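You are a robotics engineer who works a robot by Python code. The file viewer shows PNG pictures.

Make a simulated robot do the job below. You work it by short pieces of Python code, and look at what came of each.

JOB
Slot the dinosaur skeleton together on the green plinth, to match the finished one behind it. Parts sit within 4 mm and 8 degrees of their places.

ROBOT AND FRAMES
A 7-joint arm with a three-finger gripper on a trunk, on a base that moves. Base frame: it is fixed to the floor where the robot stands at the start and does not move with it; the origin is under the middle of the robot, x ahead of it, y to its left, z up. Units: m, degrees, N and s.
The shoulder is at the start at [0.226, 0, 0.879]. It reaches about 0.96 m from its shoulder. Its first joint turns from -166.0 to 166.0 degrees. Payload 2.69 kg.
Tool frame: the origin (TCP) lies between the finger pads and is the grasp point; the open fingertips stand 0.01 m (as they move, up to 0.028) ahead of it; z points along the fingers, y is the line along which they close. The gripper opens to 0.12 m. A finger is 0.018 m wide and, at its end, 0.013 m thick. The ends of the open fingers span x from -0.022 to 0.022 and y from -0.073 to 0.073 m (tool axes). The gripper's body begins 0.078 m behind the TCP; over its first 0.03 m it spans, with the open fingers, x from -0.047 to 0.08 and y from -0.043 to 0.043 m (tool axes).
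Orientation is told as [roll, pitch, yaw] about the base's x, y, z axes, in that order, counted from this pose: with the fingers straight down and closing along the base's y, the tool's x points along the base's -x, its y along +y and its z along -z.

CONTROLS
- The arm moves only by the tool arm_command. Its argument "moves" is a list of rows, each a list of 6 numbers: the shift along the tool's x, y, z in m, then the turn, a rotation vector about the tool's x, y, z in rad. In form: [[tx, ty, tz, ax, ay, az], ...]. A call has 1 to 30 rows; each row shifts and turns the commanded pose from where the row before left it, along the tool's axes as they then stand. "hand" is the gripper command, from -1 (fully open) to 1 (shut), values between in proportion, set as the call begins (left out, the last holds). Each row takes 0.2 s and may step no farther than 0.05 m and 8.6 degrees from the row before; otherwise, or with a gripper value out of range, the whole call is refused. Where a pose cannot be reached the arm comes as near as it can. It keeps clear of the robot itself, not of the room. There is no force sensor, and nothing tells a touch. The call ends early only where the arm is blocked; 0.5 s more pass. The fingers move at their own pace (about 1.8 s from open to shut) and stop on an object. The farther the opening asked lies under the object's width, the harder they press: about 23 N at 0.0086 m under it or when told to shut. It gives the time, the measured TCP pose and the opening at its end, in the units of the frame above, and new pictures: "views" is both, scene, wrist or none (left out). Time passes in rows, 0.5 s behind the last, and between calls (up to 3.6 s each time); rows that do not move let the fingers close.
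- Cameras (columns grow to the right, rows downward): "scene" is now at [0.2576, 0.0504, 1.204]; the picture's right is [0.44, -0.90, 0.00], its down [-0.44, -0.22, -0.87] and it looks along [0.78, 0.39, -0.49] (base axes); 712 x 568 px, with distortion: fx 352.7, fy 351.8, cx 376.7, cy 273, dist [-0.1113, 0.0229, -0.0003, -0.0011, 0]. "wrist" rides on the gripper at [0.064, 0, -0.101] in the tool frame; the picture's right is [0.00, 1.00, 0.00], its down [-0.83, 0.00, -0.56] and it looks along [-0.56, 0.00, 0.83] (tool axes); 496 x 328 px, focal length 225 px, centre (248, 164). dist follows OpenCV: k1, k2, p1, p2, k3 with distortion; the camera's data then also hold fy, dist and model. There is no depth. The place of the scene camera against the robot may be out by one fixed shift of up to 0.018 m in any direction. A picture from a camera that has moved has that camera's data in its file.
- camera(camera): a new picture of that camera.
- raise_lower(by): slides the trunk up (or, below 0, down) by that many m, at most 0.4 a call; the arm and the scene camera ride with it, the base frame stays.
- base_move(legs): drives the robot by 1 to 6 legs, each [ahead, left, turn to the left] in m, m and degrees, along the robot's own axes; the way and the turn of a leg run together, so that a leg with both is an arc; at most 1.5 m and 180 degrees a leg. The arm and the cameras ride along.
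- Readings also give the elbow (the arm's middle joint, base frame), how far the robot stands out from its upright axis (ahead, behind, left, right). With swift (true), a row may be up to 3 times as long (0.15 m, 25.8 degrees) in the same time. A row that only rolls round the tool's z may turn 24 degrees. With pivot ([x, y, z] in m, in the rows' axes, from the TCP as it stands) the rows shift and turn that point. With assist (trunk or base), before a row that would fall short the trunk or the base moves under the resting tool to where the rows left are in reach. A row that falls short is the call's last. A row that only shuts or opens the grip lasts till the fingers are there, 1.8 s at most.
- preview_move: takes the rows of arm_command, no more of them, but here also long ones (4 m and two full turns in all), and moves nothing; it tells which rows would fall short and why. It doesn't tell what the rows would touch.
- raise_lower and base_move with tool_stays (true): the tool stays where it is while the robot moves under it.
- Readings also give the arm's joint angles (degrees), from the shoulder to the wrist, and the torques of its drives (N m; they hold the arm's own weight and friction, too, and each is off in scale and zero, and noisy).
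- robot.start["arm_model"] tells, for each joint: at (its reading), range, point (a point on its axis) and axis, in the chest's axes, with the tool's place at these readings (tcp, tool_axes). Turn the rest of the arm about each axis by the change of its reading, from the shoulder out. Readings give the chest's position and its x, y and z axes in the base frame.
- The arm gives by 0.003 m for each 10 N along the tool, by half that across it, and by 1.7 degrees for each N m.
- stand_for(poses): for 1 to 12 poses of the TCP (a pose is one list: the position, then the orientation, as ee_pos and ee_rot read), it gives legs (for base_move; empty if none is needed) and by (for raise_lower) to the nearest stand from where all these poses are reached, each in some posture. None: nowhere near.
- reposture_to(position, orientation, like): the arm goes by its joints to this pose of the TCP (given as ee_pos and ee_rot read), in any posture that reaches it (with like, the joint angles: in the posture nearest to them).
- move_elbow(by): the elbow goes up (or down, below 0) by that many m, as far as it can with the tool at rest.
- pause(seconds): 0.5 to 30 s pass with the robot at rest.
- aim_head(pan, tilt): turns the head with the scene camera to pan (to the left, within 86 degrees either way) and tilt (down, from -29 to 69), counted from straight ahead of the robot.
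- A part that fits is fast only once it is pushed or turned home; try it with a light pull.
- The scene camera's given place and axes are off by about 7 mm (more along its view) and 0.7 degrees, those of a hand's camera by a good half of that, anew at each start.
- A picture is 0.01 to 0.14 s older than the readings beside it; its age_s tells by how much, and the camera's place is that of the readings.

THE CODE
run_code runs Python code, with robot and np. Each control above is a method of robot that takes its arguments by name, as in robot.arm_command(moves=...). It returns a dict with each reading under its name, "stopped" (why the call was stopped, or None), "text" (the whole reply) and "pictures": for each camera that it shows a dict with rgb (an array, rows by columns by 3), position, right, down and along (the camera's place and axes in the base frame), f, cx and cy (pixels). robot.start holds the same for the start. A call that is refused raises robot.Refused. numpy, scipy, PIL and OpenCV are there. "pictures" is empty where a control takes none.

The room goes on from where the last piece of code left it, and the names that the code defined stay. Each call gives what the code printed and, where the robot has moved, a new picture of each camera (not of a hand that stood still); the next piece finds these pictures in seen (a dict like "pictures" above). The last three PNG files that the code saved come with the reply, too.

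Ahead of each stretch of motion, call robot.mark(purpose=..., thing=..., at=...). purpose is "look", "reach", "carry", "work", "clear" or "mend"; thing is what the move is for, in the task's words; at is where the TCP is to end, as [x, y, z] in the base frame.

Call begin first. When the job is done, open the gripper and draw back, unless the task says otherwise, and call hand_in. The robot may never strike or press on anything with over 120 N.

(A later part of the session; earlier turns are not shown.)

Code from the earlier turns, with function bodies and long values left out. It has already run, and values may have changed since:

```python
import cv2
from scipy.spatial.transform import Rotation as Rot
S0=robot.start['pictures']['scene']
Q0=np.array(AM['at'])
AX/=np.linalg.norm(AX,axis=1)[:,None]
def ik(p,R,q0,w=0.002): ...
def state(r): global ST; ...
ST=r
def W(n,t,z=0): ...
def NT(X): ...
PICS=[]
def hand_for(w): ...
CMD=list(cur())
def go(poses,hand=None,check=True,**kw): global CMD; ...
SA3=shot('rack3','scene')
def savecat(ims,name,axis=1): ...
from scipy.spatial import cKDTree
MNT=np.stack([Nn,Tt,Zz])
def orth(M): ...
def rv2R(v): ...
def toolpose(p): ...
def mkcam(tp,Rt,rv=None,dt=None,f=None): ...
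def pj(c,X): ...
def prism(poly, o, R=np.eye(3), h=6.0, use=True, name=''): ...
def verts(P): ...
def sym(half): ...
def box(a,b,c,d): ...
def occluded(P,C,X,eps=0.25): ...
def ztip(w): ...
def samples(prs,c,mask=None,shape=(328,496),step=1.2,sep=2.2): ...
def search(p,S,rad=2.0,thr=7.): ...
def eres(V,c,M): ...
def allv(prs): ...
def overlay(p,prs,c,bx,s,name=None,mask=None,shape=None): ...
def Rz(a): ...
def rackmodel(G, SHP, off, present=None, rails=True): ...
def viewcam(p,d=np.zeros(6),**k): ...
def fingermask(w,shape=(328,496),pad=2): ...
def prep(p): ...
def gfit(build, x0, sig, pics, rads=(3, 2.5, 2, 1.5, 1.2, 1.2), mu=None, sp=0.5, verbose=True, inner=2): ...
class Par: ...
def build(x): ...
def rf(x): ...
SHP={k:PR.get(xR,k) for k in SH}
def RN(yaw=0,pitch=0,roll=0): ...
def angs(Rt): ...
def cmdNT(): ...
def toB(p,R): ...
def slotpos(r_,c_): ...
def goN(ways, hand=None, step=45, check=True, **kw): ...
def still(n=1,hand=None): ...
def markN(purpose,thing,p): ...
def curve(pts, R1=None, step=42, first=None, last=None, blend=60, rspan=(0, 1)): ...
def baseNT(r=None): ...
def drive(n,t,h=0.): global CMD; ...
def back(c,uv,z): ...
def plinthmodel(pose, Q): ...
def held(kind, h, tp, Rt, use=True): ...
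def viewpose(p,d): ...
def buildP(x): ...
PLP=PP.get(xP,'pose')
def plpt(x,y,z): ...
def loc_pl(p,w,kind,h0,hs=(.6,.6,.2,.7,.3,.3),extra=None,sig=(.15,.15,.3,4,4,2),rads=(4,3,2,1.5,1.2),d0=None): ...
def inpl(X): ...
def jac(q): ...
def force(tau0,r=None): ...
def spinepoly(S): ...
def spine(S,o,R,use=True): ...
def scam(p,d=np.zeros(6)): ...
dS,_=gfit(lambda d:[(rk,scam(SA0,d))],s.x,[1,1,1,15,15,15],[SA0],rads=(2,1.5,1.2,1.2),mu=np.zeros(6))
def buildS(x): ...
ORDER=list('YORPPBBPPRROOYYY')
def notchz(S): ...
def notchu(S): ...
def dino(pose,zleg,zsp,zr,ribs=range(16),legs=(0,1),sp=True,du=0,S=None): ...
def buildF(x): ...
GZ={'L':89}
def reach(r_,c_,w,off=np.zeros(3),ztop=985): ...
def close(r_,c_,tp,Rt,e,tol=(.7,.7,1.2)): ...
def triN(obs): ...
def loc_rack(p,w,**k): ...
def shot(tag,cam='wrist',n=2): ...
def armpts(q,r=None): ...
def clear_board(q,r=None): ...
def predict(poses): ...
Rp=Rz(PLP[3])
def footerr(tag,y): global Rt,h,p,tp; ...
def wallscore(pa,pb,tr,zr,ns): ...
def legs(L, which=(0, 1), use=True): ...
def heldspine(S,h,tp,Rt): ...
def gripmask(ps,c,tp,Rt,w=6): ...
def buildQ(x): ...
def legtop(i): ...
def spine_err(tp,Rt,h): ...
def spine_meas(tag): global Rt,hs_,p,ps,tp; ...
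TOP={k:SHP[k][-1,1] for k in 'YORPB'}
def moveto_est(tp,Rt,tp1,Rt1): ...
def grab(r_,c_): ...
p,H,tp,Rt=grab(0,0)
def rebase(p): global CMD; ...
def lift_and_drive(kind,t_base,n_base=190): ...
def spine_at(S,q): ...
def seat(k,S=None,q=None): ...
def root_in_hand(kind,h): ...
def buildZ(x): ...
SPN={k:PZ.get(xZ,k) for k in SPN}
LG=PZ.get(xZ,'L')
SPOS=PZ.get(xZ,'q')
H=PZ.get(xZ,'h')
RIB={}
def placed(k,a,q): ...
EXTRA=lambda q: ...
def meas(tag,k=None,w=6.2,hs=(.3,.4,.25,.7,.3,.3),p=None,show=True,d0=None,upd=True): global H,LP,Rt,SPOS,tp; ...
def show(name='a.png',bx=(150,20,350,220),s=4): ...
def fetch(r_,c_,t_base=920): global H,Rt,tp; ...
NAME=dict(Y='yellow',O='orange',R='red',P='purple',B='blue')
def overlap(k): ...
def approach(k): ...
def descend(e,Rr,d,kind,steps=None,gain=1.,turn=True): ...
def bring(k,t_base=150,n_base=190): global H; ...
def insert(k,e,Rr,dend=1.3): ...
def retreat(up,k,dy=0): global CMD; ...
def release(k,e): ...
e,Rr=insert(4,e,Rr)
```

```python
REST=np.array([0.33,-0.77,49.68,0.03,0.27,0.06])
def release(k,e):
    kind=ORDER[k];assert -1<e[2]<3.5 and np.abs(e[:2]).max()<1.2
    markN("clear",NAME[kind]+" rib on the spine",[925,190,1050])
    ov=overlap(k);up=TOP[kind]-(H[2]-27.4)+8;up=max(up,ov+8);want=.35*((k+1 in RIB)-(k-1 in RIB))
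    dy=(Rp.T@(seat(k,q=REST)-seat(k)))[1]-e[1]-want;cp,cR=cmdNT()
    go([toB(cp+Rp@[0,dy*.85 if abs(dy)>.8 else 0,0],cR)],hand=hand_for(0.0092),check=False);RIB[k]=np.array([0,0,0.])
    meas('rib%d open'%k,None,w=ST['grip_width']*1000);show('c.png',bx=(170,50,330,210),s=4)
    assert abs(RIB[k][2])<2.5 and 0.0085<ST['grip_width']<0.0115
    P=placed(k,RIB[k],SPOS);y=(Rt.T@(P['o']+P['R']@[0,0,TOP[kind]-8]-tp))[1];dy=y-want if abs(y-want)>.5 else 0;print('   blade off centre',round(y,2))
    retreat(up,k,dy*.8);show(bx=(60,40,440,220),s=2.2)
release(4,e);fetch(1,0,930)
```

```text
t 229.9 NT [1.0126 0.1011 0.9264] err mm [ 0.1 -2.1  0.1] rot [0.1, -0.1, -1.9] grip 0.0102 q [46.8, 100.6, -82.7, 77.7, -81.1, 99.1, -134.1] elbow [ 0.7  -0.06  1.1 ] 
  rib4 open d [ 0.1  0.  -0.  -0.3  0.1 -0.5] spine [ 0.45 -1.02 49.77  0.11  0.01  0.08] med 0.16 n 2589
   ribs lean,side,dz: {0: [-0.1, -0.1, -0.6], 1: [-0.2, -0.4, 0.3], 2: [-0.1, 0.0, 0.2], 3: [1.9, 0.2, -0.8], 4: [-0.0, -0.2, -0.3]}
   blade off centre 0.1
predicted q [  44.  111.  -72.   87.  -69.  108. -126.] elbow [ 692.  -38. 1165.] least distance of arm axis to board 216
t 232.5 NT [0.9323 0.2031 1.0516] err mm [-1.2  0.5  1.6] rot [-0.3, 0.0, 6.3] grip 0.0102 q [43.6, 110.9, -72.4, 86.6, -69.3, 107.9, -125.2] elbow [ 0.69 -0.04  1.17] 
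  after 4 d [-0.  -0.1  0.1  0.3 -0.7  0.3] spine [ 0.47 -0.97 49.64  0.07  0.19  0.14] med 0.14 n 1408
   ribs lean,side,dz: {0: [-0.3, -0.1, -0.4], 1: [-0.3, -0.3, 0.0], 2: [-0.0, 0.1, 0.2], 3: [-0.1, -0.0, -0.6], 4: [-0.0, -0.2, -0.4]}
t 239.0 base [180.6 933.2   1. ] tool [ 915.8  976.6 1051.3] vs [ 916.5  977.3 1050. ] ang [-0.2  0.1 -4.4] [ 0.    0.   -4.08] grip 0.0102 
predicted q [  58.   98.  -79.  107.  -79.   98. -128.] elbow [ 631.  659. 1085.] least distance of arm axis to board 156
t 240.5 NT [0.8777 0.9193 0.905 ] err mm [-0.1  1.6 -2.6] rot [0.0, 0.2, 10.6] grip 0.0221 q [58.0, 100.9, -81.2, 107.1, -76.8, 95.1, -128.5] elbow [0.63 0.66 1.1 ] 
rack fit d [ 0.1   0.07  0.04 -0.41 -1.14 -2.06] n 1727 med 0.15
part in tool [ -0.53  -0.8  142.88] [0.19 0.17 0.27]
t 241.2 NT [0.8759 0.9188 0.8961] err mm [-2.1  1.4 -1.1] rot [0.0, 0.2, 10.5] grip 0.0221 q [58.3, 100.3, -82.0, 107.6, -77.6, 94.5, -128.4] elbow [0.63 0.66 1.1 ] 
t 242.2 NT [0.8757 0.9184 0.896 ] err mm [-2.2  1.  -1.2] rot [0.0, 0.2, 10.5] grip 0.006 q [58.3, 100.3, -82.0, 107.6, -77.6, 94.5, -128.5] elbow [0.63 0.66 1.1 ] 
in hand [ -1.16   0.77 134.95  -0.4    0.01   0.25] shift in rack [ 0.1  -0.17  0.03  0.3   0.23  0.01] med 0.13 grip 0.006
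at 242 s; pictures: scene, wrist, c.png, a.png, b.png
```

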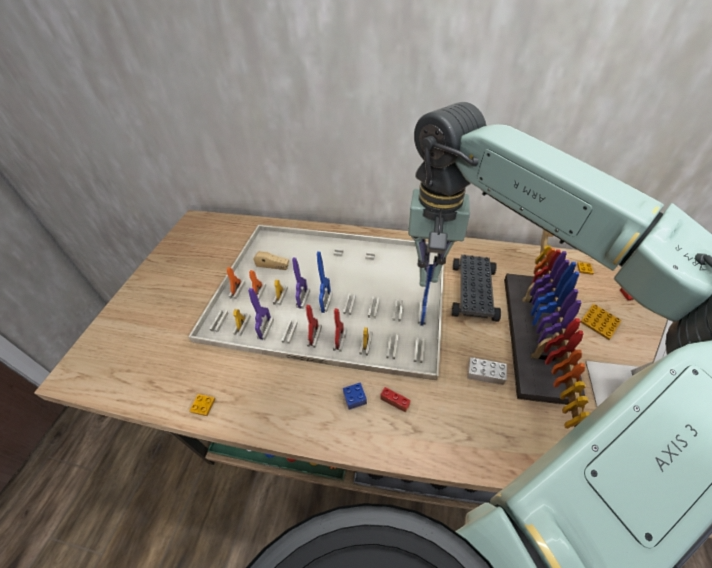

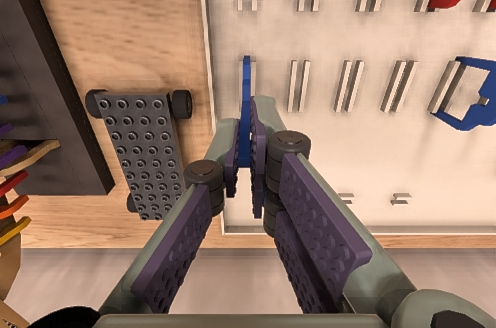

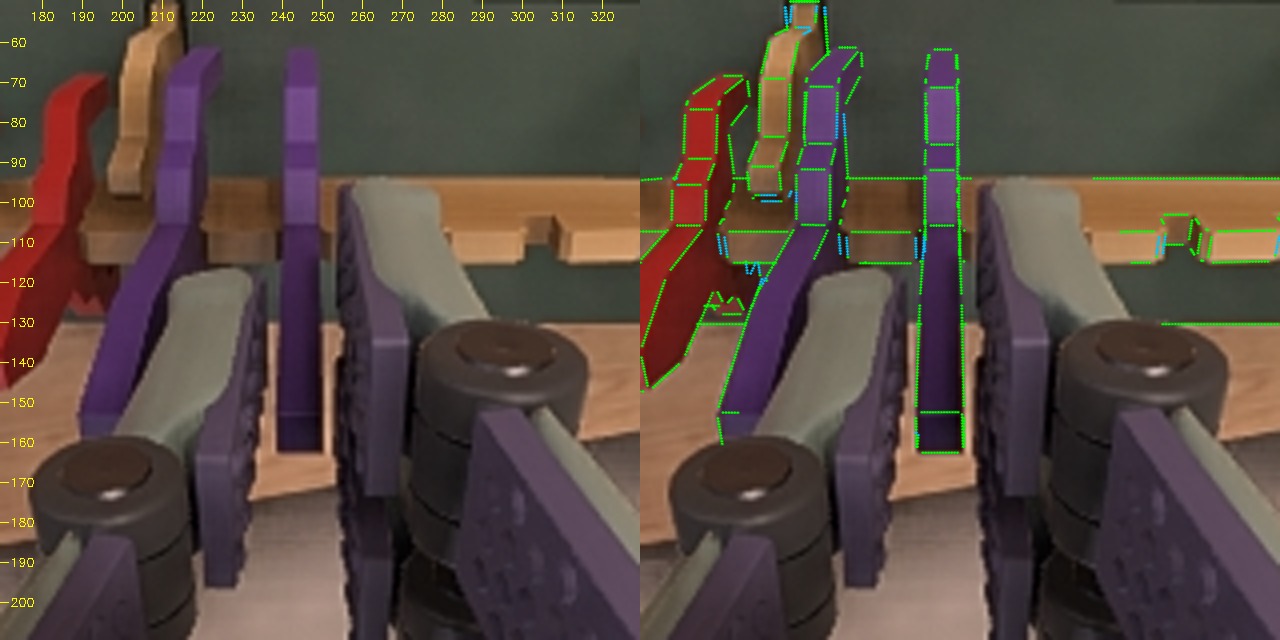

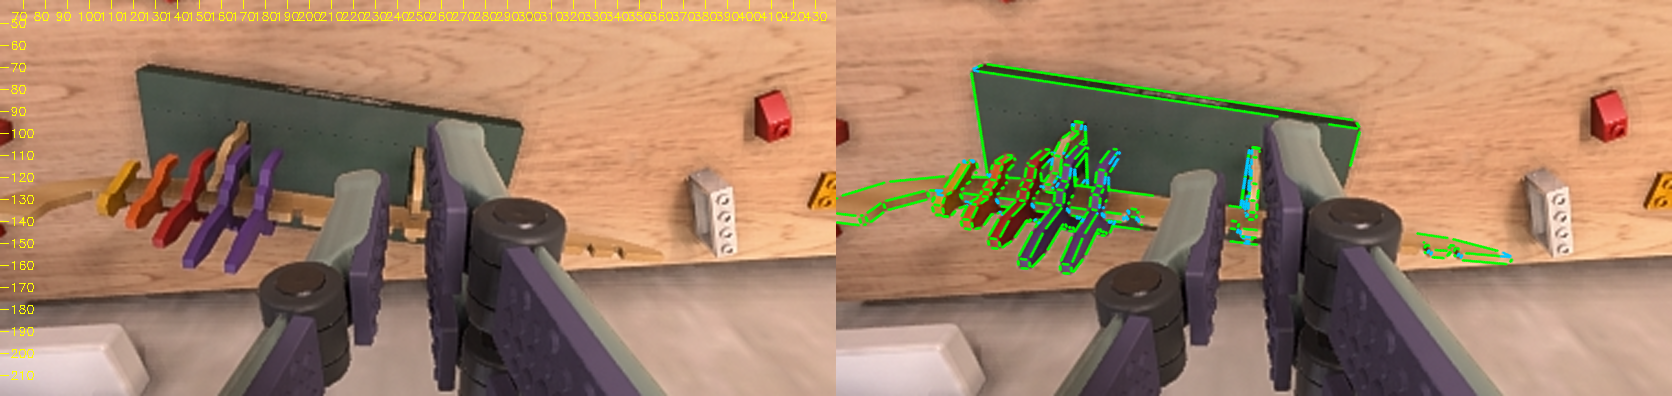

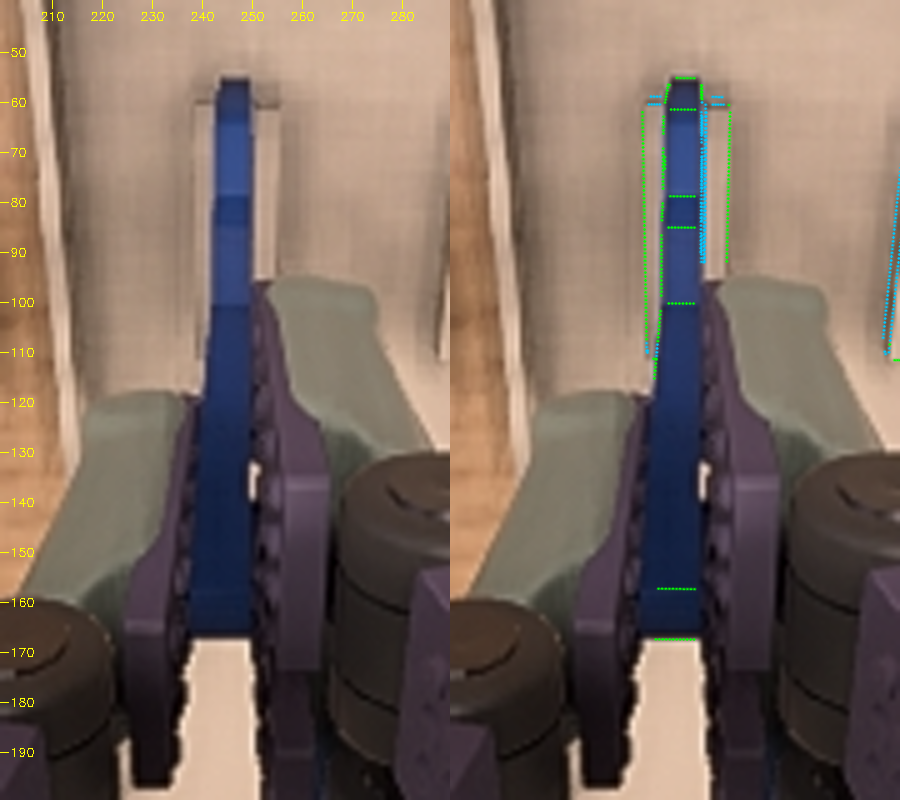

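```python
def sweep_clear(poses,kind,k):
    # least distance of the held rib's outline from the parts on the plinth, along a path (own notch's spine left out)
    obs=[placed(j,RIB[j],SPOS) for j in RIB]+legs(LG)+EXTRA(SPOS);pts=[]
    for P in obs:
        V=verts(P);n=len(V)//2
        for o in (0,n): pts+=[V[o+i]*(1-f)+V[o+(i+1)%n]*f for i in range(n) for f in np.linspace(0,1,8,endpoint=False)]
    tr=cKDTree(np.array(pts));m=1e9;pr=CMD
    for p_,R_ in poses:
        for f in (.25,.5,.75,1):
            V=verts(held(kind,H,MNT@(pr[0]*(1-f)+p_*f)*1000,MNT@R_));n=len(V)//2
            Q=np.array([V[o+i]*(1-g)+V[o+(i+1)%n]*g for o in (0,n) for i in range(n) for g in (0,.25,.5,.75)]);m=min(m,tr.query(Q)[0].min())
        pr=(p_,R_)
    return m
def approach(k,hi=70):
    kind=ORDER[k];d1=max(28,overlap(k)+8);Rw=RN(PLP[3]);tgt=seat(k)+[0,0,d1]-Rw@root_in_hand(kind,H)
    poses=curve([tgt+[0,0,min(hi,cmdNT()[0][2]-tgt[2]-5)],tgt],Rw,last=6,blend=45,rspan=(0,.6))
    sc=sweep_clear(poses,kind,k);print('sweep clearance',round(sc,1));assert predict(poses)>105 and sc>7
    go(poses);print('overlap with neighbour',round(overlap(k),1),'board',round(clear_board(ST['joint angles'])));return meas('rib%d over'%k,k)
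e,Rr=bring(5);e,Rr=insert(5,e,Rr);show(bx=(170,40,330,200),s=5)
```

```text
t 244.3 NT [0.9223 0.9808 1.113 ] err mm [1.7 2.4 2.5] rot [-0.1, 0.2, 10.5] grip 0.006 q [40.5, 117.8, -73.0, 76.8, -64.9, 111.2, -133.6] elbow [0.67 0.77 1.21] 
t 250.7 base [187.2 160.6  -0.4] tool [ 929.   189.1 1111.1] vs [ 929.4  185.9 1110.5] ang [ 0.   0.3 -1.4] [-0.    0.   -1.28] grip 0.006 
  carry d [ 0.  -0.  -0.   0.5  0.1 -0.4] spine [ 0.45 -0.86 49.56  0.1   0.24  0.11] med 0.13 n 1156
   ribs lean,side,dz: {3: [-0.1, -0.2, -0.2], 4: [-0.0, -0.2, -0.4]}
   root-seat [-99.31  46.57 174.68] lean [ 0.09 -0.05 11.03] hand [ -1.12   0.41 134.93  -0.25   0.03   0.19]
sweep clearance 16.1
predicted q [  40.  106.  -85.   71.  -76.  100. -135.] elbow [ 700.  -40. 1130.] least distance of arm axis to board 218
t 252.6 NT [1.0152 0.121  0.9646] err mm [-0.8 -0.9 -1.1] rot [0.0, 0.0, -2.3] grip 0.006 q [40.4, 105.7, -84.3, 71.5, -76.6, 100.2, -134.3] elbow [ 0.7  -0.04  1.13] 
overlap with neighbour 14.6 board 218
  rib5 over d [ 0.   0.   0.1  0.  -0.4 -0.6] spine [ 0.37 -0.75 49.55 -0.01  0.05  0.06] med 0.16 n 2305
   ribs lean,side,dz: {3: [-0.0, 0.0, -0.5], 4: [-0.0, -0.7, -0.5]}
   root-seat [-1.07 -1.82 26.81] lean [ 0.33  0.02 -0.51] hand [ -1.08   0.49 134.92  -0.26   0.05   0.2 ]
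t 253.3 NT [1.0173 0.1202 0.9552] err mm [ 0.2 -3.1 -1.2] rot [-0.1, 0.1, -2.4] grip 0.006 q [40.3, 105.0, -84.8, 71.6, -77.1, 99.5, -134.2] elbow [ 0.7  -0.04  1.13] 
  rib5 over2 d [ 0.1  0.   0.1  1.2 -0.3 -0.4] spine [ 0.51 -0.71 49.59 -0.02  0.28  0.17] med 0.15 n 2890
   ribs lean,side,dz: {3: [0.0, -0.1, -0.6], 4: [0.1, -0.3, -0.4]}
   root-seat [ 0.78 -1.39 17.97] lean [ 0.34 -0.11 -0.51] hand [ -1.04   0.51 134.92  -0.29   0.06   0.2 ]
t 254.0 NT [1.017  0.1223 0.9542] err mm [ 0.2 -2.2 -1.3] rot [-0.1, 0.1, -2.4] grip 0.006 q [40.2, 104.9, -84.9, 71.9, -77.2, 99.4, -134.0] elbow [ 0.7  -0.04  1.12] 
  rib5 mouth d [ 0.   0.   0.   0.8  0.4 -0.1] spine [ 0.48 -0.7  49.6  -0.06  0.28  0.04] med 0.15 n 2915
   ribs lean,side,dz: {3: [0.0, -0.1, -0.8], 4: [0.0, -0.4, -0.1]}
   root-seat [ 0.2   0.57 16.17] lean [ 0.37 -0.13 -0.52] hand [ -1.02   0.52 134.92  -0.29   0.07   0.2 ]
t 255.3 NT [1.0166 0.1235 0.94  ] err mm [ 0.  -0.6 -0.6] rot [0.1, 0.1, -2.4] grip 0.006 q [40.7, 103.9, -85.5, 73.1, -77.8, 98.2, -133.5] elbow [ 0.7  -0.04  1.12] 
  rib5 in d [ 0.1 -0.1 -0.1 -0.   0.3 -0.4] spine [ 0.26 -0.72 49.75 -0.05  0.07  0.04] med 0.16 n 2618
   ribs lean,side,dz: {3: [0.1, 0.1, -0.6], 4: [0.0, -0.4, -0.5]}
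   root-seat [-0.17  0.17  1.91] lean [ 0.32  0.02 -0.48] hand [ -1.     0.47 134.91  -0.28   0.09   0.19]
   force [-0.5  0.6  1.1]
at 255 s; pictures: scene, wrist, a.png
```

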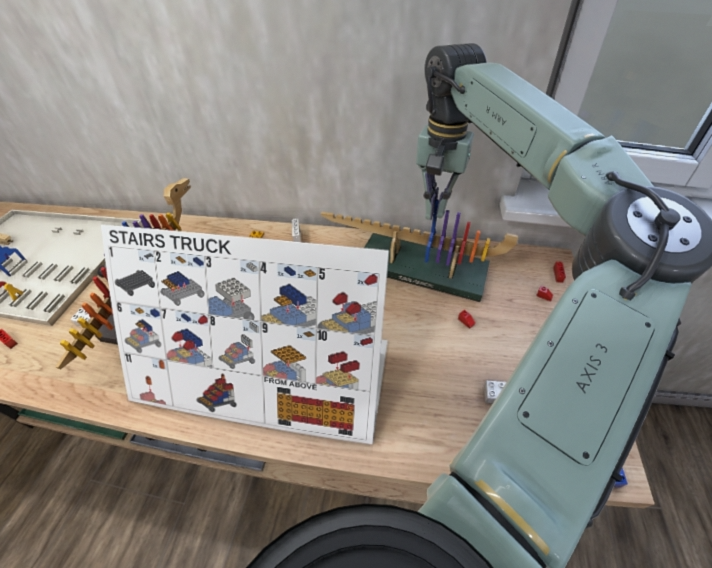

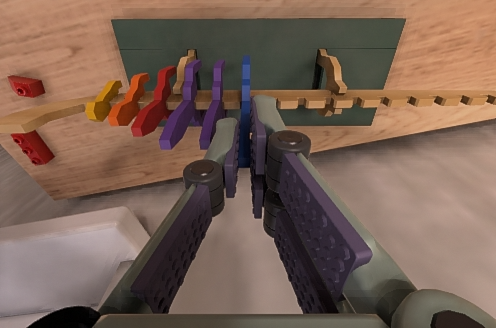

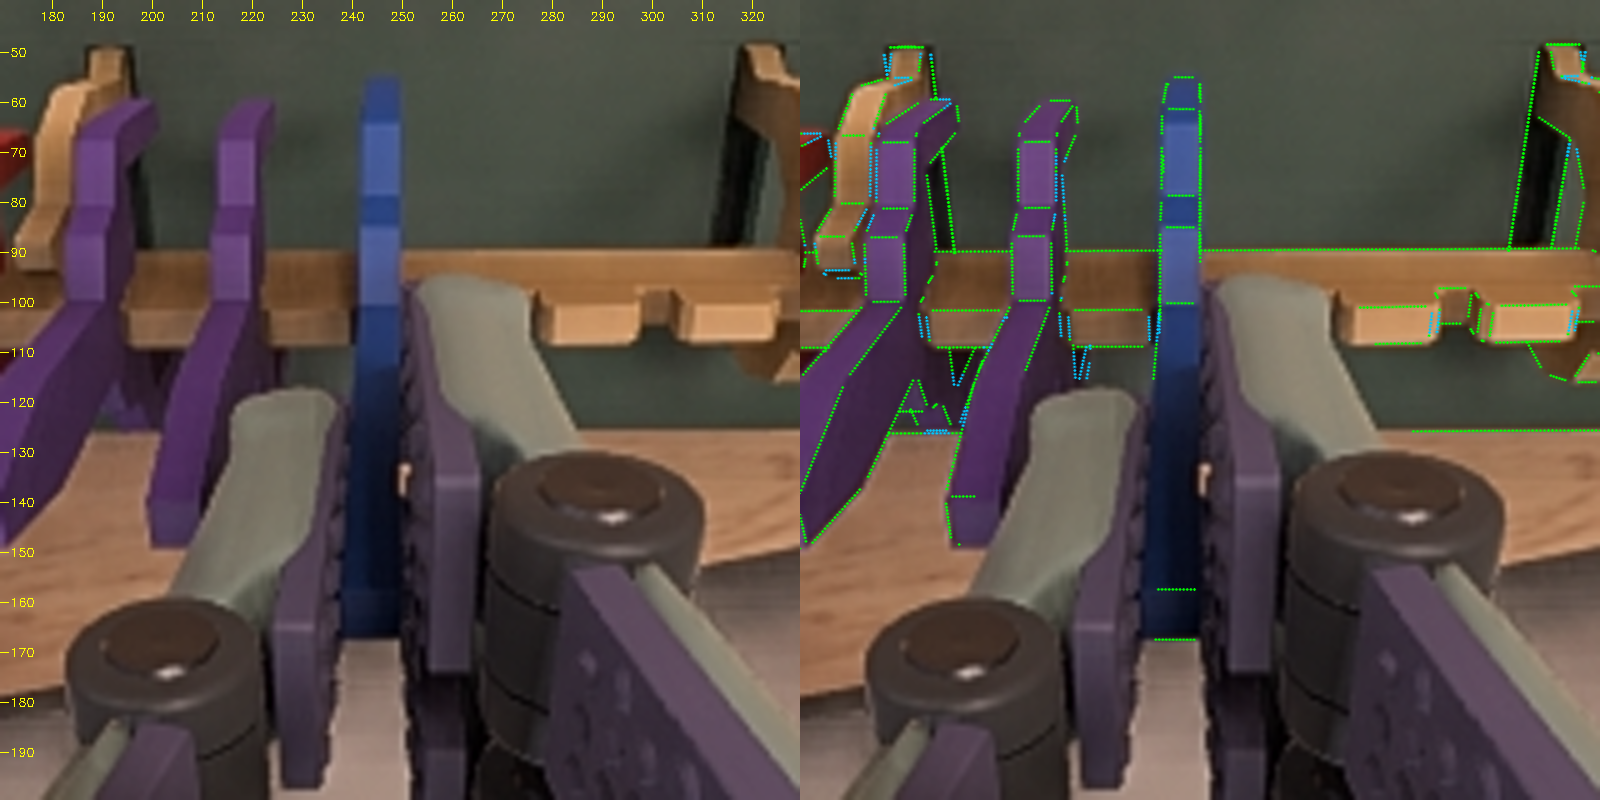

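```python
release(5,e)
def sim(nb,tb,hd,k,q0,kind,zc=None):
    h=np.radians(10.6+hd);A=Rz(10.6+hd);ch=W(nb/1000,tb/1000,ST['chest position'][2])+A@[0.128,0,0];r=dict([('chest position',ch),('chest axes',A.T)])
    q=np.array(q0,float);p0=np.array([nb+740,tb+45,zc or GZ[kind]+978]);tgt=seat(k)+[0,0,GZ[kind]-SHP[kind][0,1]];m=1e9;em=0
    pts=[p0]+[p0+(tgt+[0,0,98]-p0)*f for f in np.linspace(.1,1,8)]+[tgt+[0,0,z] for z in (70,40,20,0)]
    for i,P in enumerate(pts):
        pb,Rb=toB(P,RN(PLP[3]*min(1,i/5)));q,e_=ik(A.T@(pb-ch),A.T@Rb,q);m=min(m,clear_board(q,r));em=max(em,e_)
    return round(m),round(em,2),q.round(),armpts(q,r)[1].round()
qc=[41,110,-71,84,-70,109,-130];qu=[36,123,-80,84,-58,100,-128]
for k in (15,13,11,9):
    for nb,tb in ((200,100),(200,150),(200,250),(200,400)):
        print(k,nb,tb,sim(nb,tb,0,k,qc,ORDER[k]),sim(nb,tb,0,k,qu,ORDER[k])[::3])
```

```text
t 256.0 NT [1.0167 0.1232 0.9397] err mm [ 0.2 -0.9 -0.9] rot [0.1, 0.1, -2.4] grip 0.01 q [40.7, 103.8, -85.5, 73.1, -77.8, 98.2, -133.6] elbow [ 0.7  -0.04  1.11] 
  rib5 open d [ 0.1  0.  -0.2  0.2  0.  -0.6] spine [ 0.37 -0.61 49.73 -0.13  0.19  0.  ] med 0.17 n 3155
   ribs lean,side,dz: {0: [-0.1, -0.5, -0.4], 1: [-0.5, -0.9, 0.8], 2: [-0.1, -0.3, 0.6], 3: [0.1, -0.2, -0.0], 4: [-0.1, -0.4, -0.7], 5: [-0.2, -0.0, -0.2]}
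   blade off centre 1.01
predicted q [  42.  113.  -75.   87.  -67.  105. -125.] elbow [ 679.  -40. 1178.] least distance of arm axis to board 210
t 258.5 NT [0.9249 0.2038 1.0523] err mm [ 2.7 -1.6  2.3] rot [0.0, 0.0, 6.1] grip 0.01 q [42.2, 113.0, -74.5, 86.2, -67.1, 105.7, -125.4] elbow [ 0.68 -0.04  1.18] 
  after 5 d [-0.  -0.   0.  -0.1  0.5 -0.4] spine [ 0.28 -0.82 49.61 -0.09  0.32  0.05] med 0.13 n 1380
   ribs lean,side,dz: {0: [-0.3, -0.4, -0.4], 1: [-0.1, -0.4, 0.2], 2: [0.2, -0.1, 0.3], 3: [0.1, -0.2, -0.2], 4: [-0.1, -0.3, -0.3], 5: [-0.3, 0.0, -0.1]}
15 200 100 (92, np.float64(0.0), array([   4.,   99.,  -90.,   48.,  -84.,   96., -123.]), array([ 785.,  111., 1083.])) (105, array([ 781.,  114., 1107.]))
15 200 150 (91, np.float64(0.0), array([  12.,   99.,  -89.,   55.,  -83.,   96., -123.]), array([ 783.,  113., 1084.])) (108, array([ 778.,  117., 1113.]))
15 200 250 (73, np.float64(0.0), array([  24.,   98.,  -87.,   63.,  -84.,   96., -128.]), array([ 767.,  136., 1082.])) (100, array([ 761.,  141., 1118.]))
15 200 400 (59, np.float64(0.0), array([  38.,   97.,  -86.,   64.,  -85.,   97., -141.]), array([ 730.,  207., 1077.])) (92, array([ 725.,  212., 1114.]))
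13 200 100 (125, np.float64(0.0), array([  12.,   99.,  -89.,   58.,  -83.,   96., -121.]), array([ 783.,   60., 1086.])) (136, array([ 777.,   63., 1117.]))
13 200 150 (117, np.float64(0.0), array([  19.,   99.,  -88.,   63.,  -83.,   96., -123.]), array([ 776.,   68., 1085.])) (131, array([ 769.,   73., 1120.]))
13 200 250 (91, np.float64(0.0), array([  30.,   98.,  -86.,   68.,  -84.,   96., -129.]), array([ 753.,  100., 1083.])) (113, array([ 746.,  106., 1122.]))
13 200 400 (61, np.float64(0.0), array([  43.,   97.,  -85.,   66.,  -85.,   98., -144.]), array([ 714.,  184., 1077.])) (93, array([ 709.,  189., 1115.]))
11 200 100 (153, np.float64(0.0), array([  19.,  100.,  -87.,   65.,  -82.,   96., -121.]), array([ 774.,   16., 1090.])) (163, array([ 767.,   21., 1127.]))
11 200 150 (142, np.float64(0.0), array([  25.,  100.,  -87.,   69.,  -82.,   97., -124.]), array([ 763.,   29., 1089.])) (154, array([ 756.,   35., 1128.]))
11 200 250 (111, np.float64(0.0), array([  36.,   99.,  -85.,   71.,  -83.,   97., -132.]), array([ 736.,   70., 1085.])) (130, array([ 729.,   76., 1127.]))
11 200 400 (67, np.float64(0.0), array([  47.,   98.,  -84.,   65.,  -86.,   99., -148.]), array([ 699.,  165., 1079.])) (97, array([ 693.,  171., 1117.]))
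9 200 100 (179, np.float64(0.0), array([  26.,  101.,  -86.,   70.,  -81.,   97., -122.]), array([ 762.,  -22., 1096.])) (188, array([ 753.,  -17., 1137.]))
9 200 150 (166, np.float64(0.0), array([  31.,  100.,  -85.,   72.,  -82.,   98., -125.]), array([ 748.,   -5., 1094.])) (177, array([ 739.,    1., 1137.]))
9 200 250 (132, np.float64(0.0), array([  41.,   99.,  -84.,   73.,  -83.,   99., -135.]), array([ 719.,   44., 1089.])) (149, array([ 711.,   50., 1132.]))
9 200 400 (78, np.float64(0.0), array([  50.,   98.,  -83.,   64.,  -86.,  100., -153.]), array([ 685.,  151., 1083.])) (104, array([ 679.,  156., 1119.]))
at 258 s; pictures: scene, wrist, c.png, a.png
```

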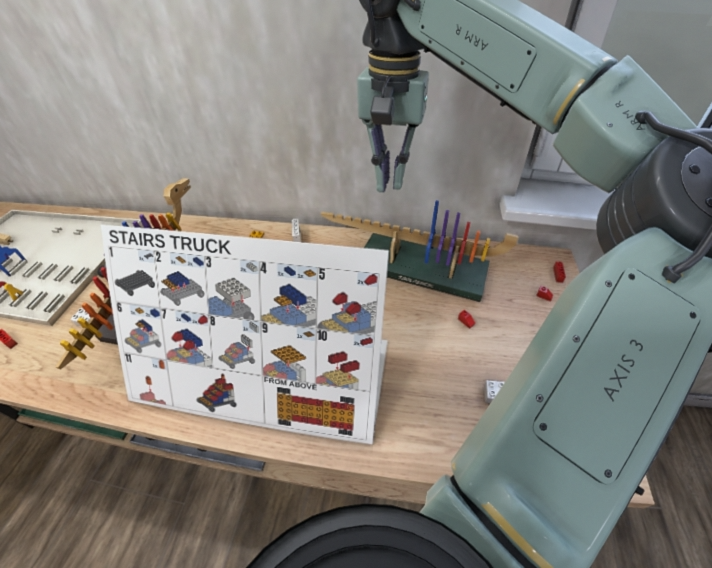

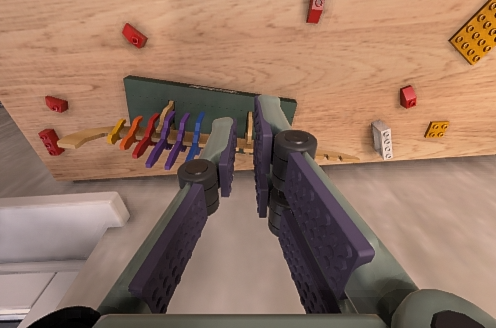

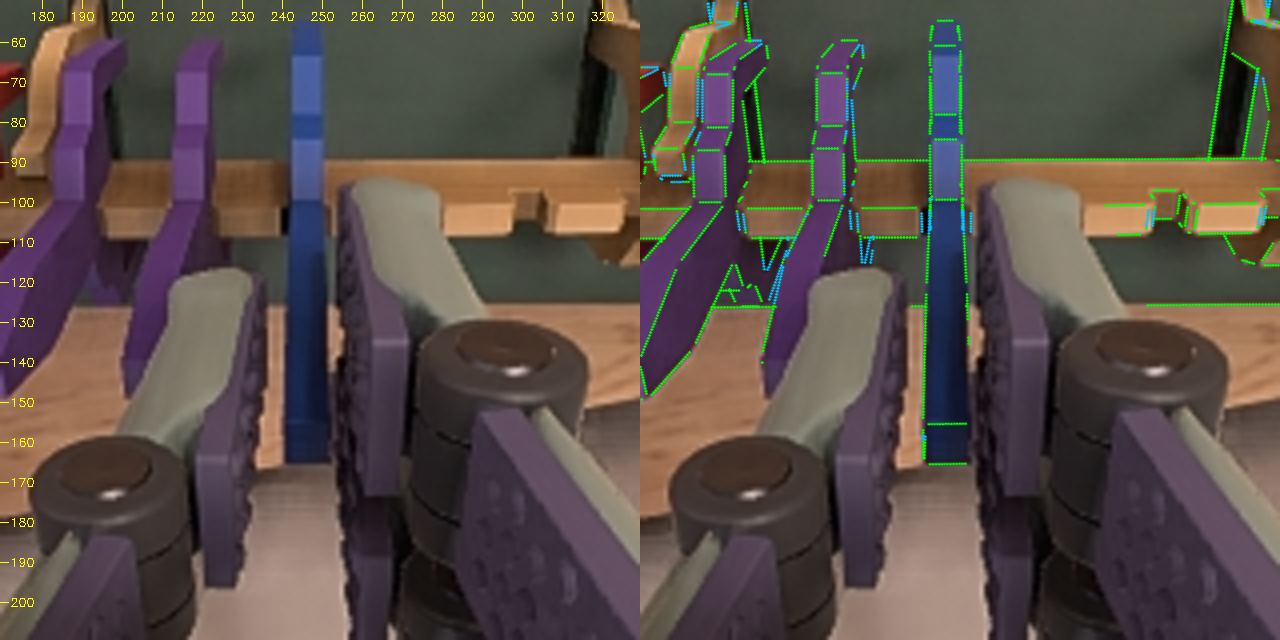

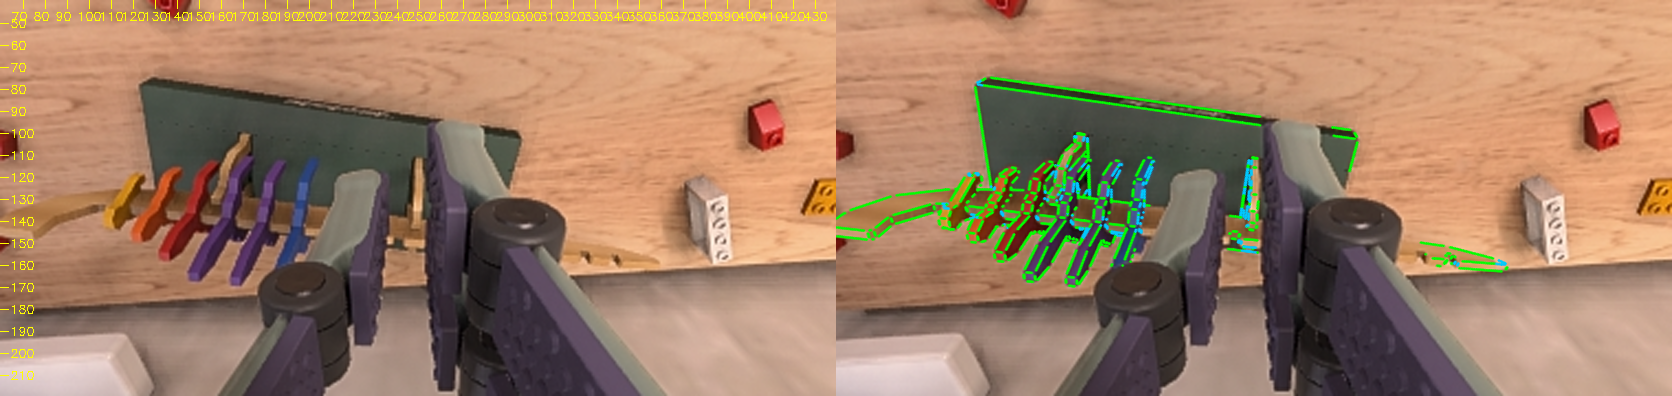

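```python
def approach(k,hi=70):
    kind=ORDER[k];d1=max(28,overlap(k)+8);Rw=RN(PLP[3]);tgt=seat(k)+[0,0,d1]-Rw@root_in_hand(kind,H)
    poses=curve([tgt+[0,0,min(hi,cmdNT()[0][2]-tgt[2]-5)],tgt],Rw,last=6,blend=45,rspan=(0,.6))
    sc=sweep_clear(poses,kind,k);print('sweep clearance',round(sc,1));assert sc>7
    fin=poses+[(poses[-1][0]-[0,0,d1/1000],poses[-1][1])]
    if predict(fin)<130:
        part=curve([tgt+[0,0,70]],Rw,last=12);assert predict(part)>120
        go(part);r=state(robot.move_elbow(by=0.08));print('elbow',NT(r['elbow']).round(3),r['joint angles'],r['stopped'],(NT(r['ee_pos'])*1000-cmdNT()[0]).round(1))
        poses=curve([tgt],Rw,last=6);assert predict(poses+[(poses[-1][0]-[0,0,d1/1000],poses[-1][1])])>122
    go(poses);print('overlap with neighbour',round(overlap(k),1),'board',round(clear_board(ST['joint angles'])));return meas('rib%d over'%k,k)
fetch(0,2,940)
e,Rr=bring(15,140,200);show(bx=(0,30,330,190),s=2.5)
```

```text
t 264.9 base [198.2 963.4  -1.2] tool [ 935.6  997.5 1052.6] vs [ 932.3 1000.1 1050. ] ang [ 0.1  0.2 -5.2] [ 0.    0.   -4.75] grip 0.01 
predicted q [  55.   99.  -87.  129.  -81.   87. -107.] elbow [ 652.  683. 1089.] least distance of arm axis to board 158
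t 267.2 NT [0.7909 1.0143 0.838 ] err mm [-1.6 -1.8 -1.1] rot [-0.1, 0.1, 10.6] grip 0.0222 q [55.1, 99.5, -86.3, 128.8, -80.3, 87.1, -107.3] elbow [0.65 0.68 1.09] 
rack fit d [-0.    0.    0.04  0.   -1.37 -1.54] n 3435 med 0.15
part in tool [-1.66  2.53 76.02] [-0.1   0.09  0.21]
t 268.0 NT [0.794  1.0175 0.8267] err mm [-0.  -1.  -0.4] rot [0.0, 0.1, 10.6] grip 0.0222 q [54.5, 98.8, -88.0, 128.6, -81.9, 86.2, -107.0] elbow [0.66 0.69 1.08] 
t 269.2 NT [0.7939 1.0176 0.8267] err mm [-0.1 -0.9 -0.4] rot [0.0, 0.1, 10.6] grip 0.0061 q [54.5, 98.8, -88.0, 128.6, -81.9, 86.2, -107.0] elbow [0.66 0.69 1.08] 
in hand [ 0.42 -0.17 64.28 -0.4  -0.01  0.07] shift in rack [ 0.01 -0.31  0.01  0.34  0.04  0.1 ] med 0.14 grip 0.0061
t 271.5 NT [0.9345 1.0079 1.0407] err mm [-3.7 -0.2 -1.3] rot [-0.1, 0.1, 10.6] grip 0.0061 q [40.8, 111.5, -74.8, 87.2, -68.5, 105.4, -128.9] elbow [0.69 0.76 1.17] 
t 278.0 base [207.1 156.9   0.7] tool [ 942.   224.8 1040.9] vs [ 944.7  225.6 1042. ] ang [-0.1  0.   1.7] [0.   0.   1.86] grip 0.0061 
  carry d [ 0.  -0.  -0.  -0.9  0.6  0.4] spine [ 0.3  -0.89 49.58 -0.16  0.16  0.06] med 0.13 n 1678
   root-seat [ -96.41 -137.75  151.62] lean [ 0.27 -0.21 14.34] hand [ 0.39  0.09 64.27 -0.23  0.03  0.07]
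sweep clearance 119.0
predicted q [  14.  100.  -91.   58.  -81.   94. -123.] elbow [ 786.  109. 1091.] least distance of arm axis to board 98
predicted q [  10.  107.  -88.   49.  -78.  103. -127.] elbow [ 777.  135. 1137.] least distance of arm axis to board 118
Traceback (most recent call last):
  File "code77", line 13, in <module>
    e,Rr=bring(15,140,200);show(bx=(0,30,330,190),s=2.5)
         ~~~~~^^^^^^^^^^^^
  File "code71", line 6, in bring
    return approach(k)
  File "code77", line 8, in approach
    part=curve([tgt+[0,0,70]],Rw,last=12);assert predict(part)>120
                                                 ^^^^^^^^^^^^^^^^^
AssertionError
at 278 s; pictures: scene, wrist, b.png
```

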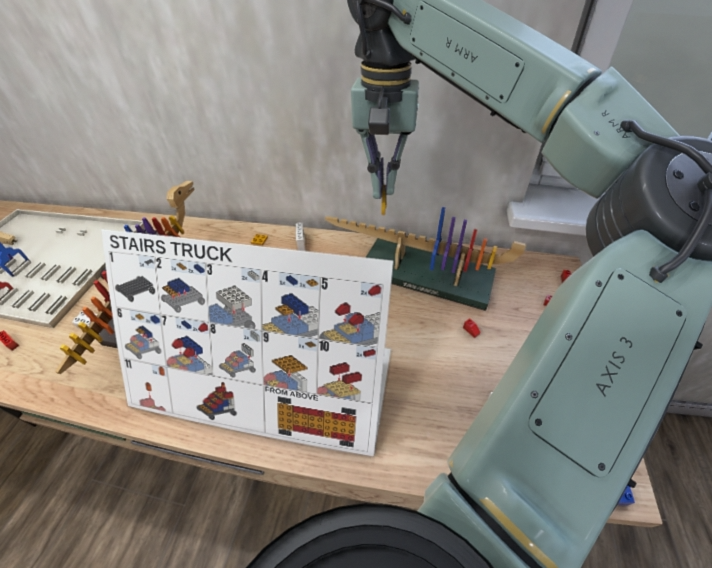

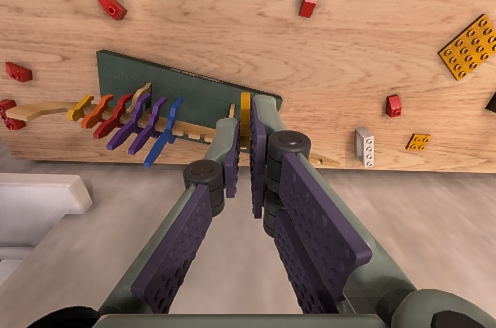

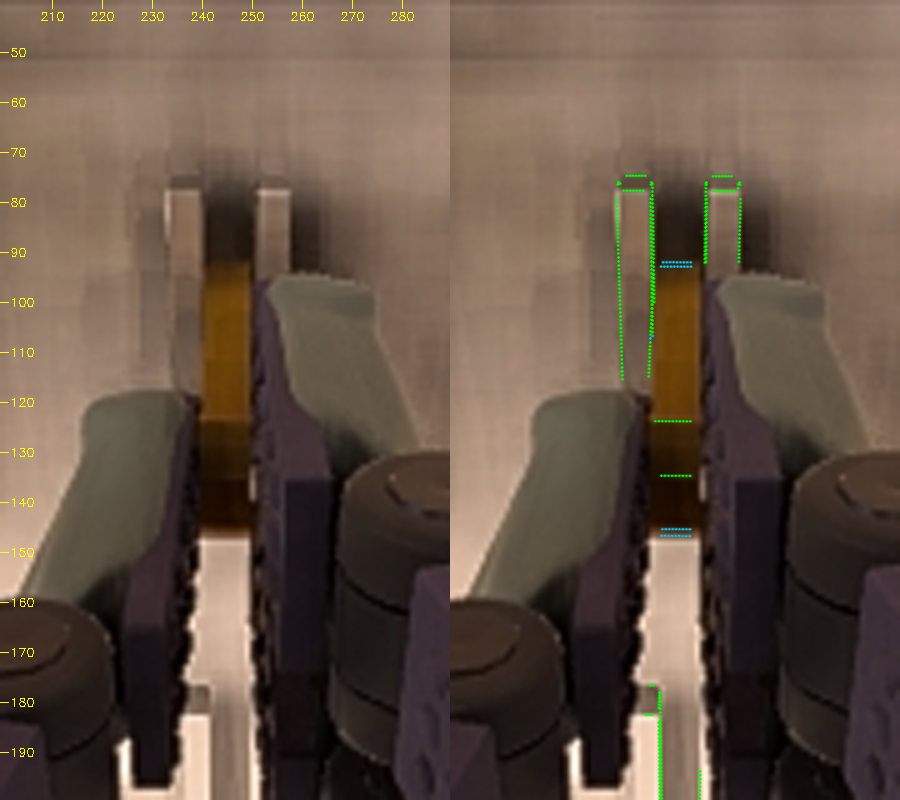

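```python
def elbow_axis(q,r):
    R=np.eye(3)
    for i in range(3): R=R@Rot.from_rotvec(AX[i]*np.radians(q[i]-Q0[i])).as_matrix()
    return MNT@orth(np.array(r['chest axes']).T)@R@AX[3]
ims=[]
for ps,r_ in ((S0,robot.start),(SA3,SA3)):
    c=scam(ps,dS);E_=armpts(r_['joint angles'],r_)[1];a=elbow_axis(r_['joint angles'],r_);u=np.cross(a,[0,0,1]);u/=np.linalg.norm(u);v=np.cross(a,u)
    im=ps['rgb'].copy();im=cv2.resize(im,None,fx=2,fy=2)
    for s_,col in ((-70,(255,0,0)),(0,(0,255,0)),(55,(255,255,0))):
        th=np.linspace(0,2*np.pi,60);uv=pj(c,E_+a*s_+55*(np.cos(th)[:,None]*u+np.sin(th)[:,None]*v));cv2.polylines(im,[(uv*2).astype(np.int32)],True,col,1)
    m=(pj(c,E_)*2).astype(int);ims.append(im[max(0,m[1]-300):m[1]+300,max(0,m[0]-330):m[0]+330])
savecat(ims,'a.png')
```

```text
at 278 s; pictures: a.png
```

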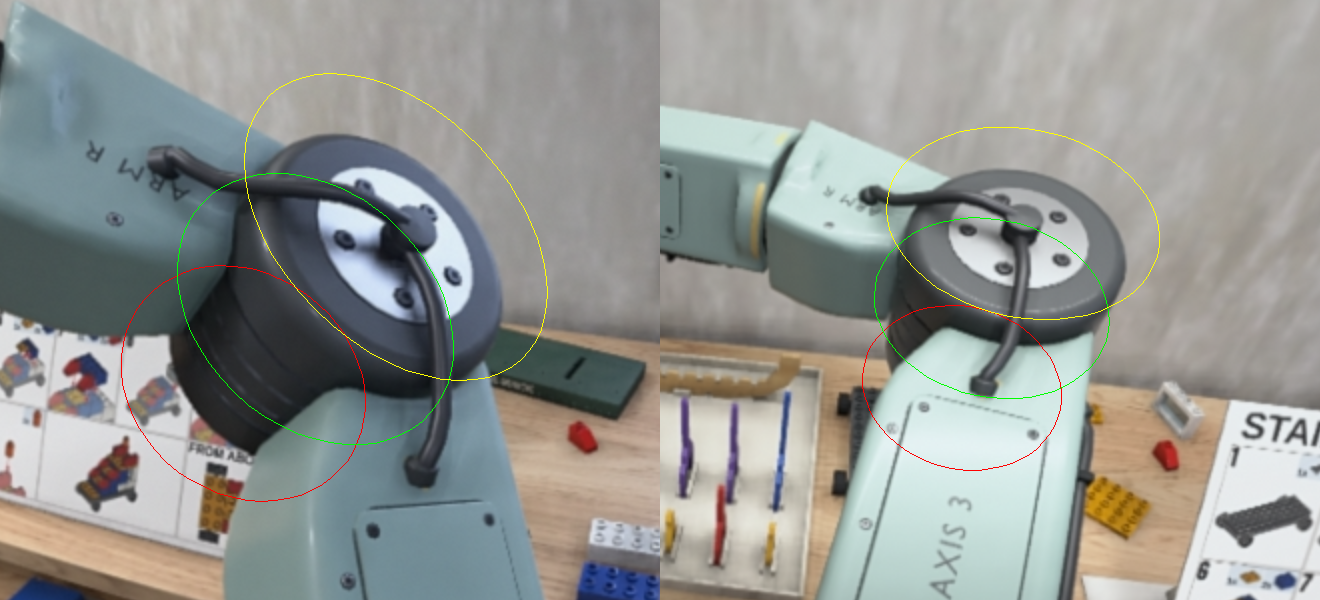

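```python
def approach(k,hi=70):
    kind=ORDER[k];d1=max(28,overlap(k)+8);Rw=RN(PLP[3]);tgt=seat(k)+[0,0,d1]-Rw@root_in_hand(kind,H)
    poses=curve([tgt+[0,0,min(hi,cmdNT()[0][2]-tgt[2]-5)],tgt],Rw,last=6,blend=45,rspan=(0,.6))
    sc=sweep_clear(poses,kind,k);print('sweep clearance',round(sc,1));assert sc>7
    assert predict(poses+[(poses[-1][0]-[0,0,d1/1000],poses[-1][1])])>92
    go(poses);print('overlap with neighbour',round(overlap(k),1),'board',round(clear_board(ST['joint angles'])));return meas('rib%d over'%k,k)
def retreat(up,k,dy=0):
    global CMD
    cp,cR=cmdNT();cp=cp+Rp@[0,dy,0];b=baseNT();zs=np.linspace(0,up,max(2,int(np.ceil(up/9)))+1)[1:];zs[0]*=.5
    first=[toB(cp+[0,0,z],cR) for z in zs]
    sv=CMD;CMD=list(first[-1]);z1=max(cp[2]+up+45,990 if k>9 else 1020)
    rest=curve([[cp[0],cp[1],z1],[b[0]+735,b[1]+45+(35 if k>9 else 0),max(1050,z1+10)]],RN(-4),first=16,blend=45,rspan=(.25,1));CMD=sv
    assert predict(first+rest)>90
    go(first+rest);meas('after %s'%k,None,w=ST['grip_width']*1000)
e,Rr=approach(15);show(bx=(0,30,330,190),s=2.5);overlay(LP,*LP['B'],(90,70,330,150),6,'b.png',LP['mask']);
```

```text
sweep clearance 119.0
predicted q [  14.  100.  -91.   58.  -81.   94. -123.] elbow [ 786.  109. 1091.] least distance of arm axis to board 98
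t 280.0 NT [1.0646 0.3381 0.918 ] err mm [-0.1  0.9  0.3] rot [0.1, 0.2, -2.0] grip 0.0061 q [13.5, 102.3, -90.3, 56.1, -79.5, 96.6, -123.5] elbow [0.78 0.11 1.11] 
overlap with neighbour 0 board 103
  rib15 over d [ 0.  -0.   0.2  0.2 -0.2  0. ] spine [ 0.55 -1.4  49.3  -0.04 -0.23  0.18] med 0.17 n 1412
   root-seat [-0.12 -0.3  27.32] lean [ 0.39  0.35 -0.14] hand [ 0.23  0.11 64.21 -0.23  0.17  0.08]
at 280 s; pictures: scene, wrist, a.png, b.png
```

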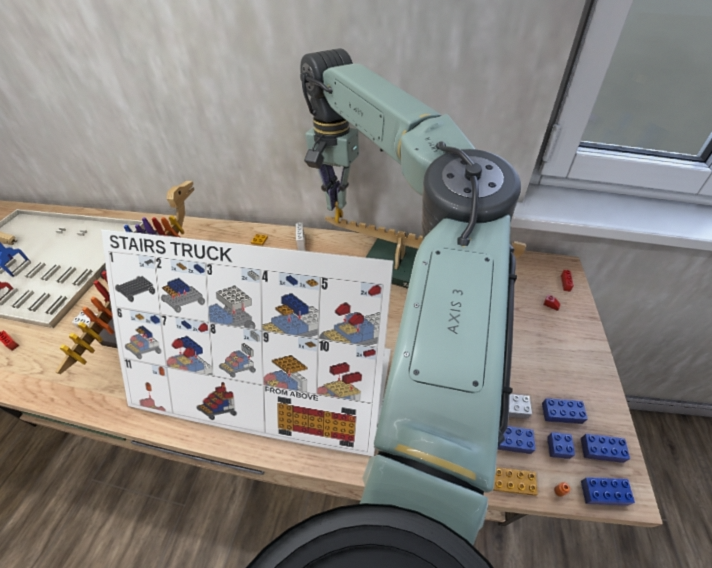

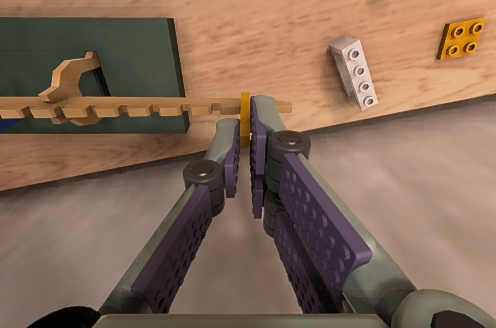

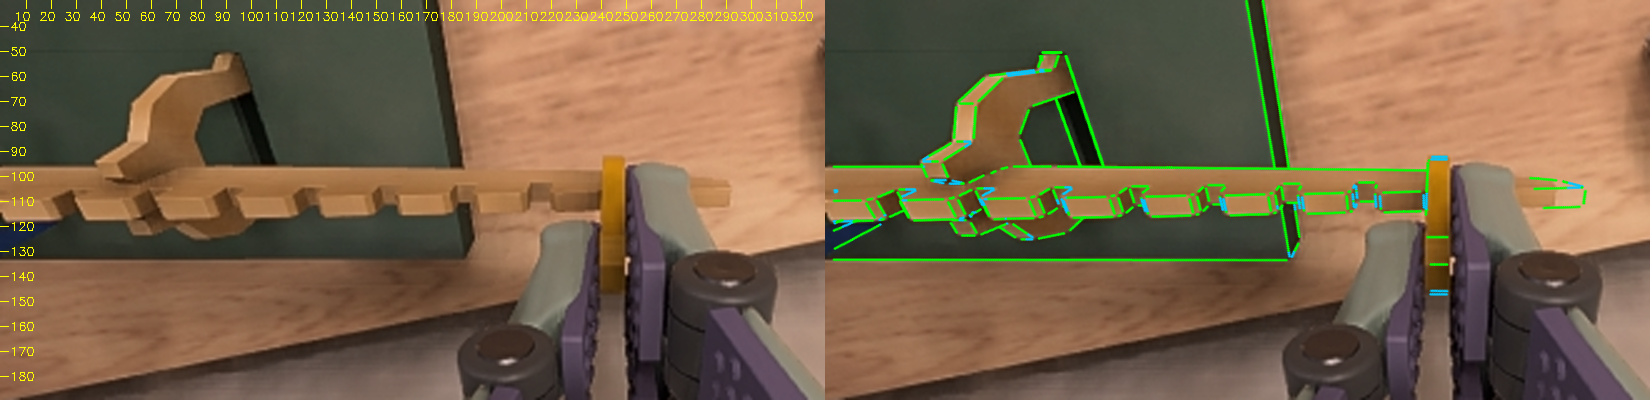

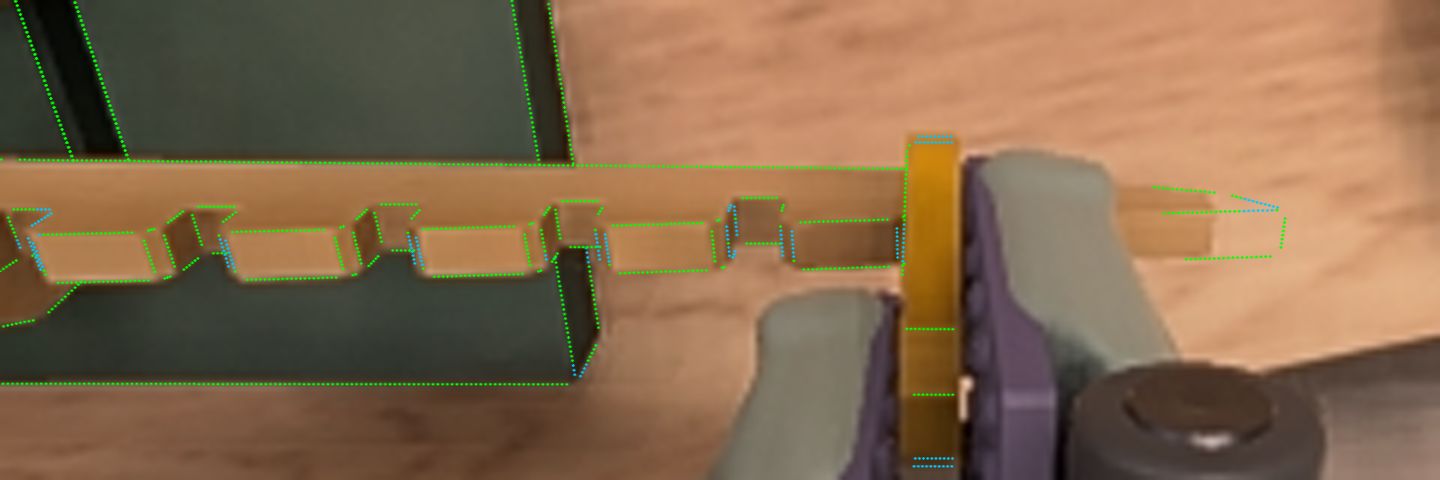

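```python
pics=[LP]+[q for q in PICS if q['tag'] in ('rib5 over','rib0 over','rib3 over')];kk=[15]+[int(q['tag'][3:].split()[0]) for q in pics[1:]]
S2_={k:v.copy() for k,v in SPN.items()};S2_['tail'][0]=[-243,20.5];S2_['tail'][1]=[-243,15]
PY=Par();SG=dict(u0=[.3,.04],notch=[.3,.1,.2,.3],top=[.5,.4,.5,.8,1.],tail=[(2,1.5),(2,1.5),(4,1),(6,0)],leg=0,neck=[(2,0)]+[(.6,.6)]*9)
for k in SPN: PY.add(k,S2_[k],SG[k])
PY.add('v',[q['x'][:6] for q in pics],[.12,.12,.12,1.2,1.2,1]);PY.add('q',[q['x'][6:12] for q in pics],[.3,.3,.2,.08,.3,.1])
def buildY(x):
    g=lambda n:PY.get(x,n);S={k:g(k) for k in SPN};o=[]
    for i,q in enumerate(pics):
        tp,Rt=viewpose(q,g('v')[i]);oth=[dict(P,use=(P['name'] in('plinth','slot','leg'))) for P in q['B'][0] if P['name']!='spine']
        o.append((oth+[spine_at(S,g('q')[i])],mkcam(tp,Rt)))
    return o
mu=np.array(PY.x);i0,sh=PY.ix['v'];mu[i0:i0+6*len(pics)]=0;i0,sh=PY.ix['q'];mu[i0:i0+6*len(pics)]=np.tile([.3,-.7,49.65,0,.15,.03],len(pics))
xY,sdY=gfit(buildY,PY.x,PY.sig,pics,rads=(2.5,2,1.5,1.2,1.0,1.0),mu=mu)
for n in PY.ix: print(n,PY.get(xY,n).round(2).tolist())
SPN={k:PY.get(xY,k) for k in SPN};SPOS=PY.get(xY,'q')[0]
e,Rr=meas('rib15 over',15,p=pics[0]);overlay(LP,*LP['B'],(90,70,330,150),6,'b.png',LP['mask']);
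```

```text
Traceback (most recent call last):
  File "code80", line 6, in <module>
    PY.add('v',[q['x'][:6] for q in pics],[.12,.12,.12,1.2,1.2,1]);PY.add('q',[q['x'][6:12] for q in pics],[.3,.3,.2,.08,.3,.1])
                ~^^^^^
KeyError: 'x'
at 280 s; pictures: none, as the robot has not moved
```

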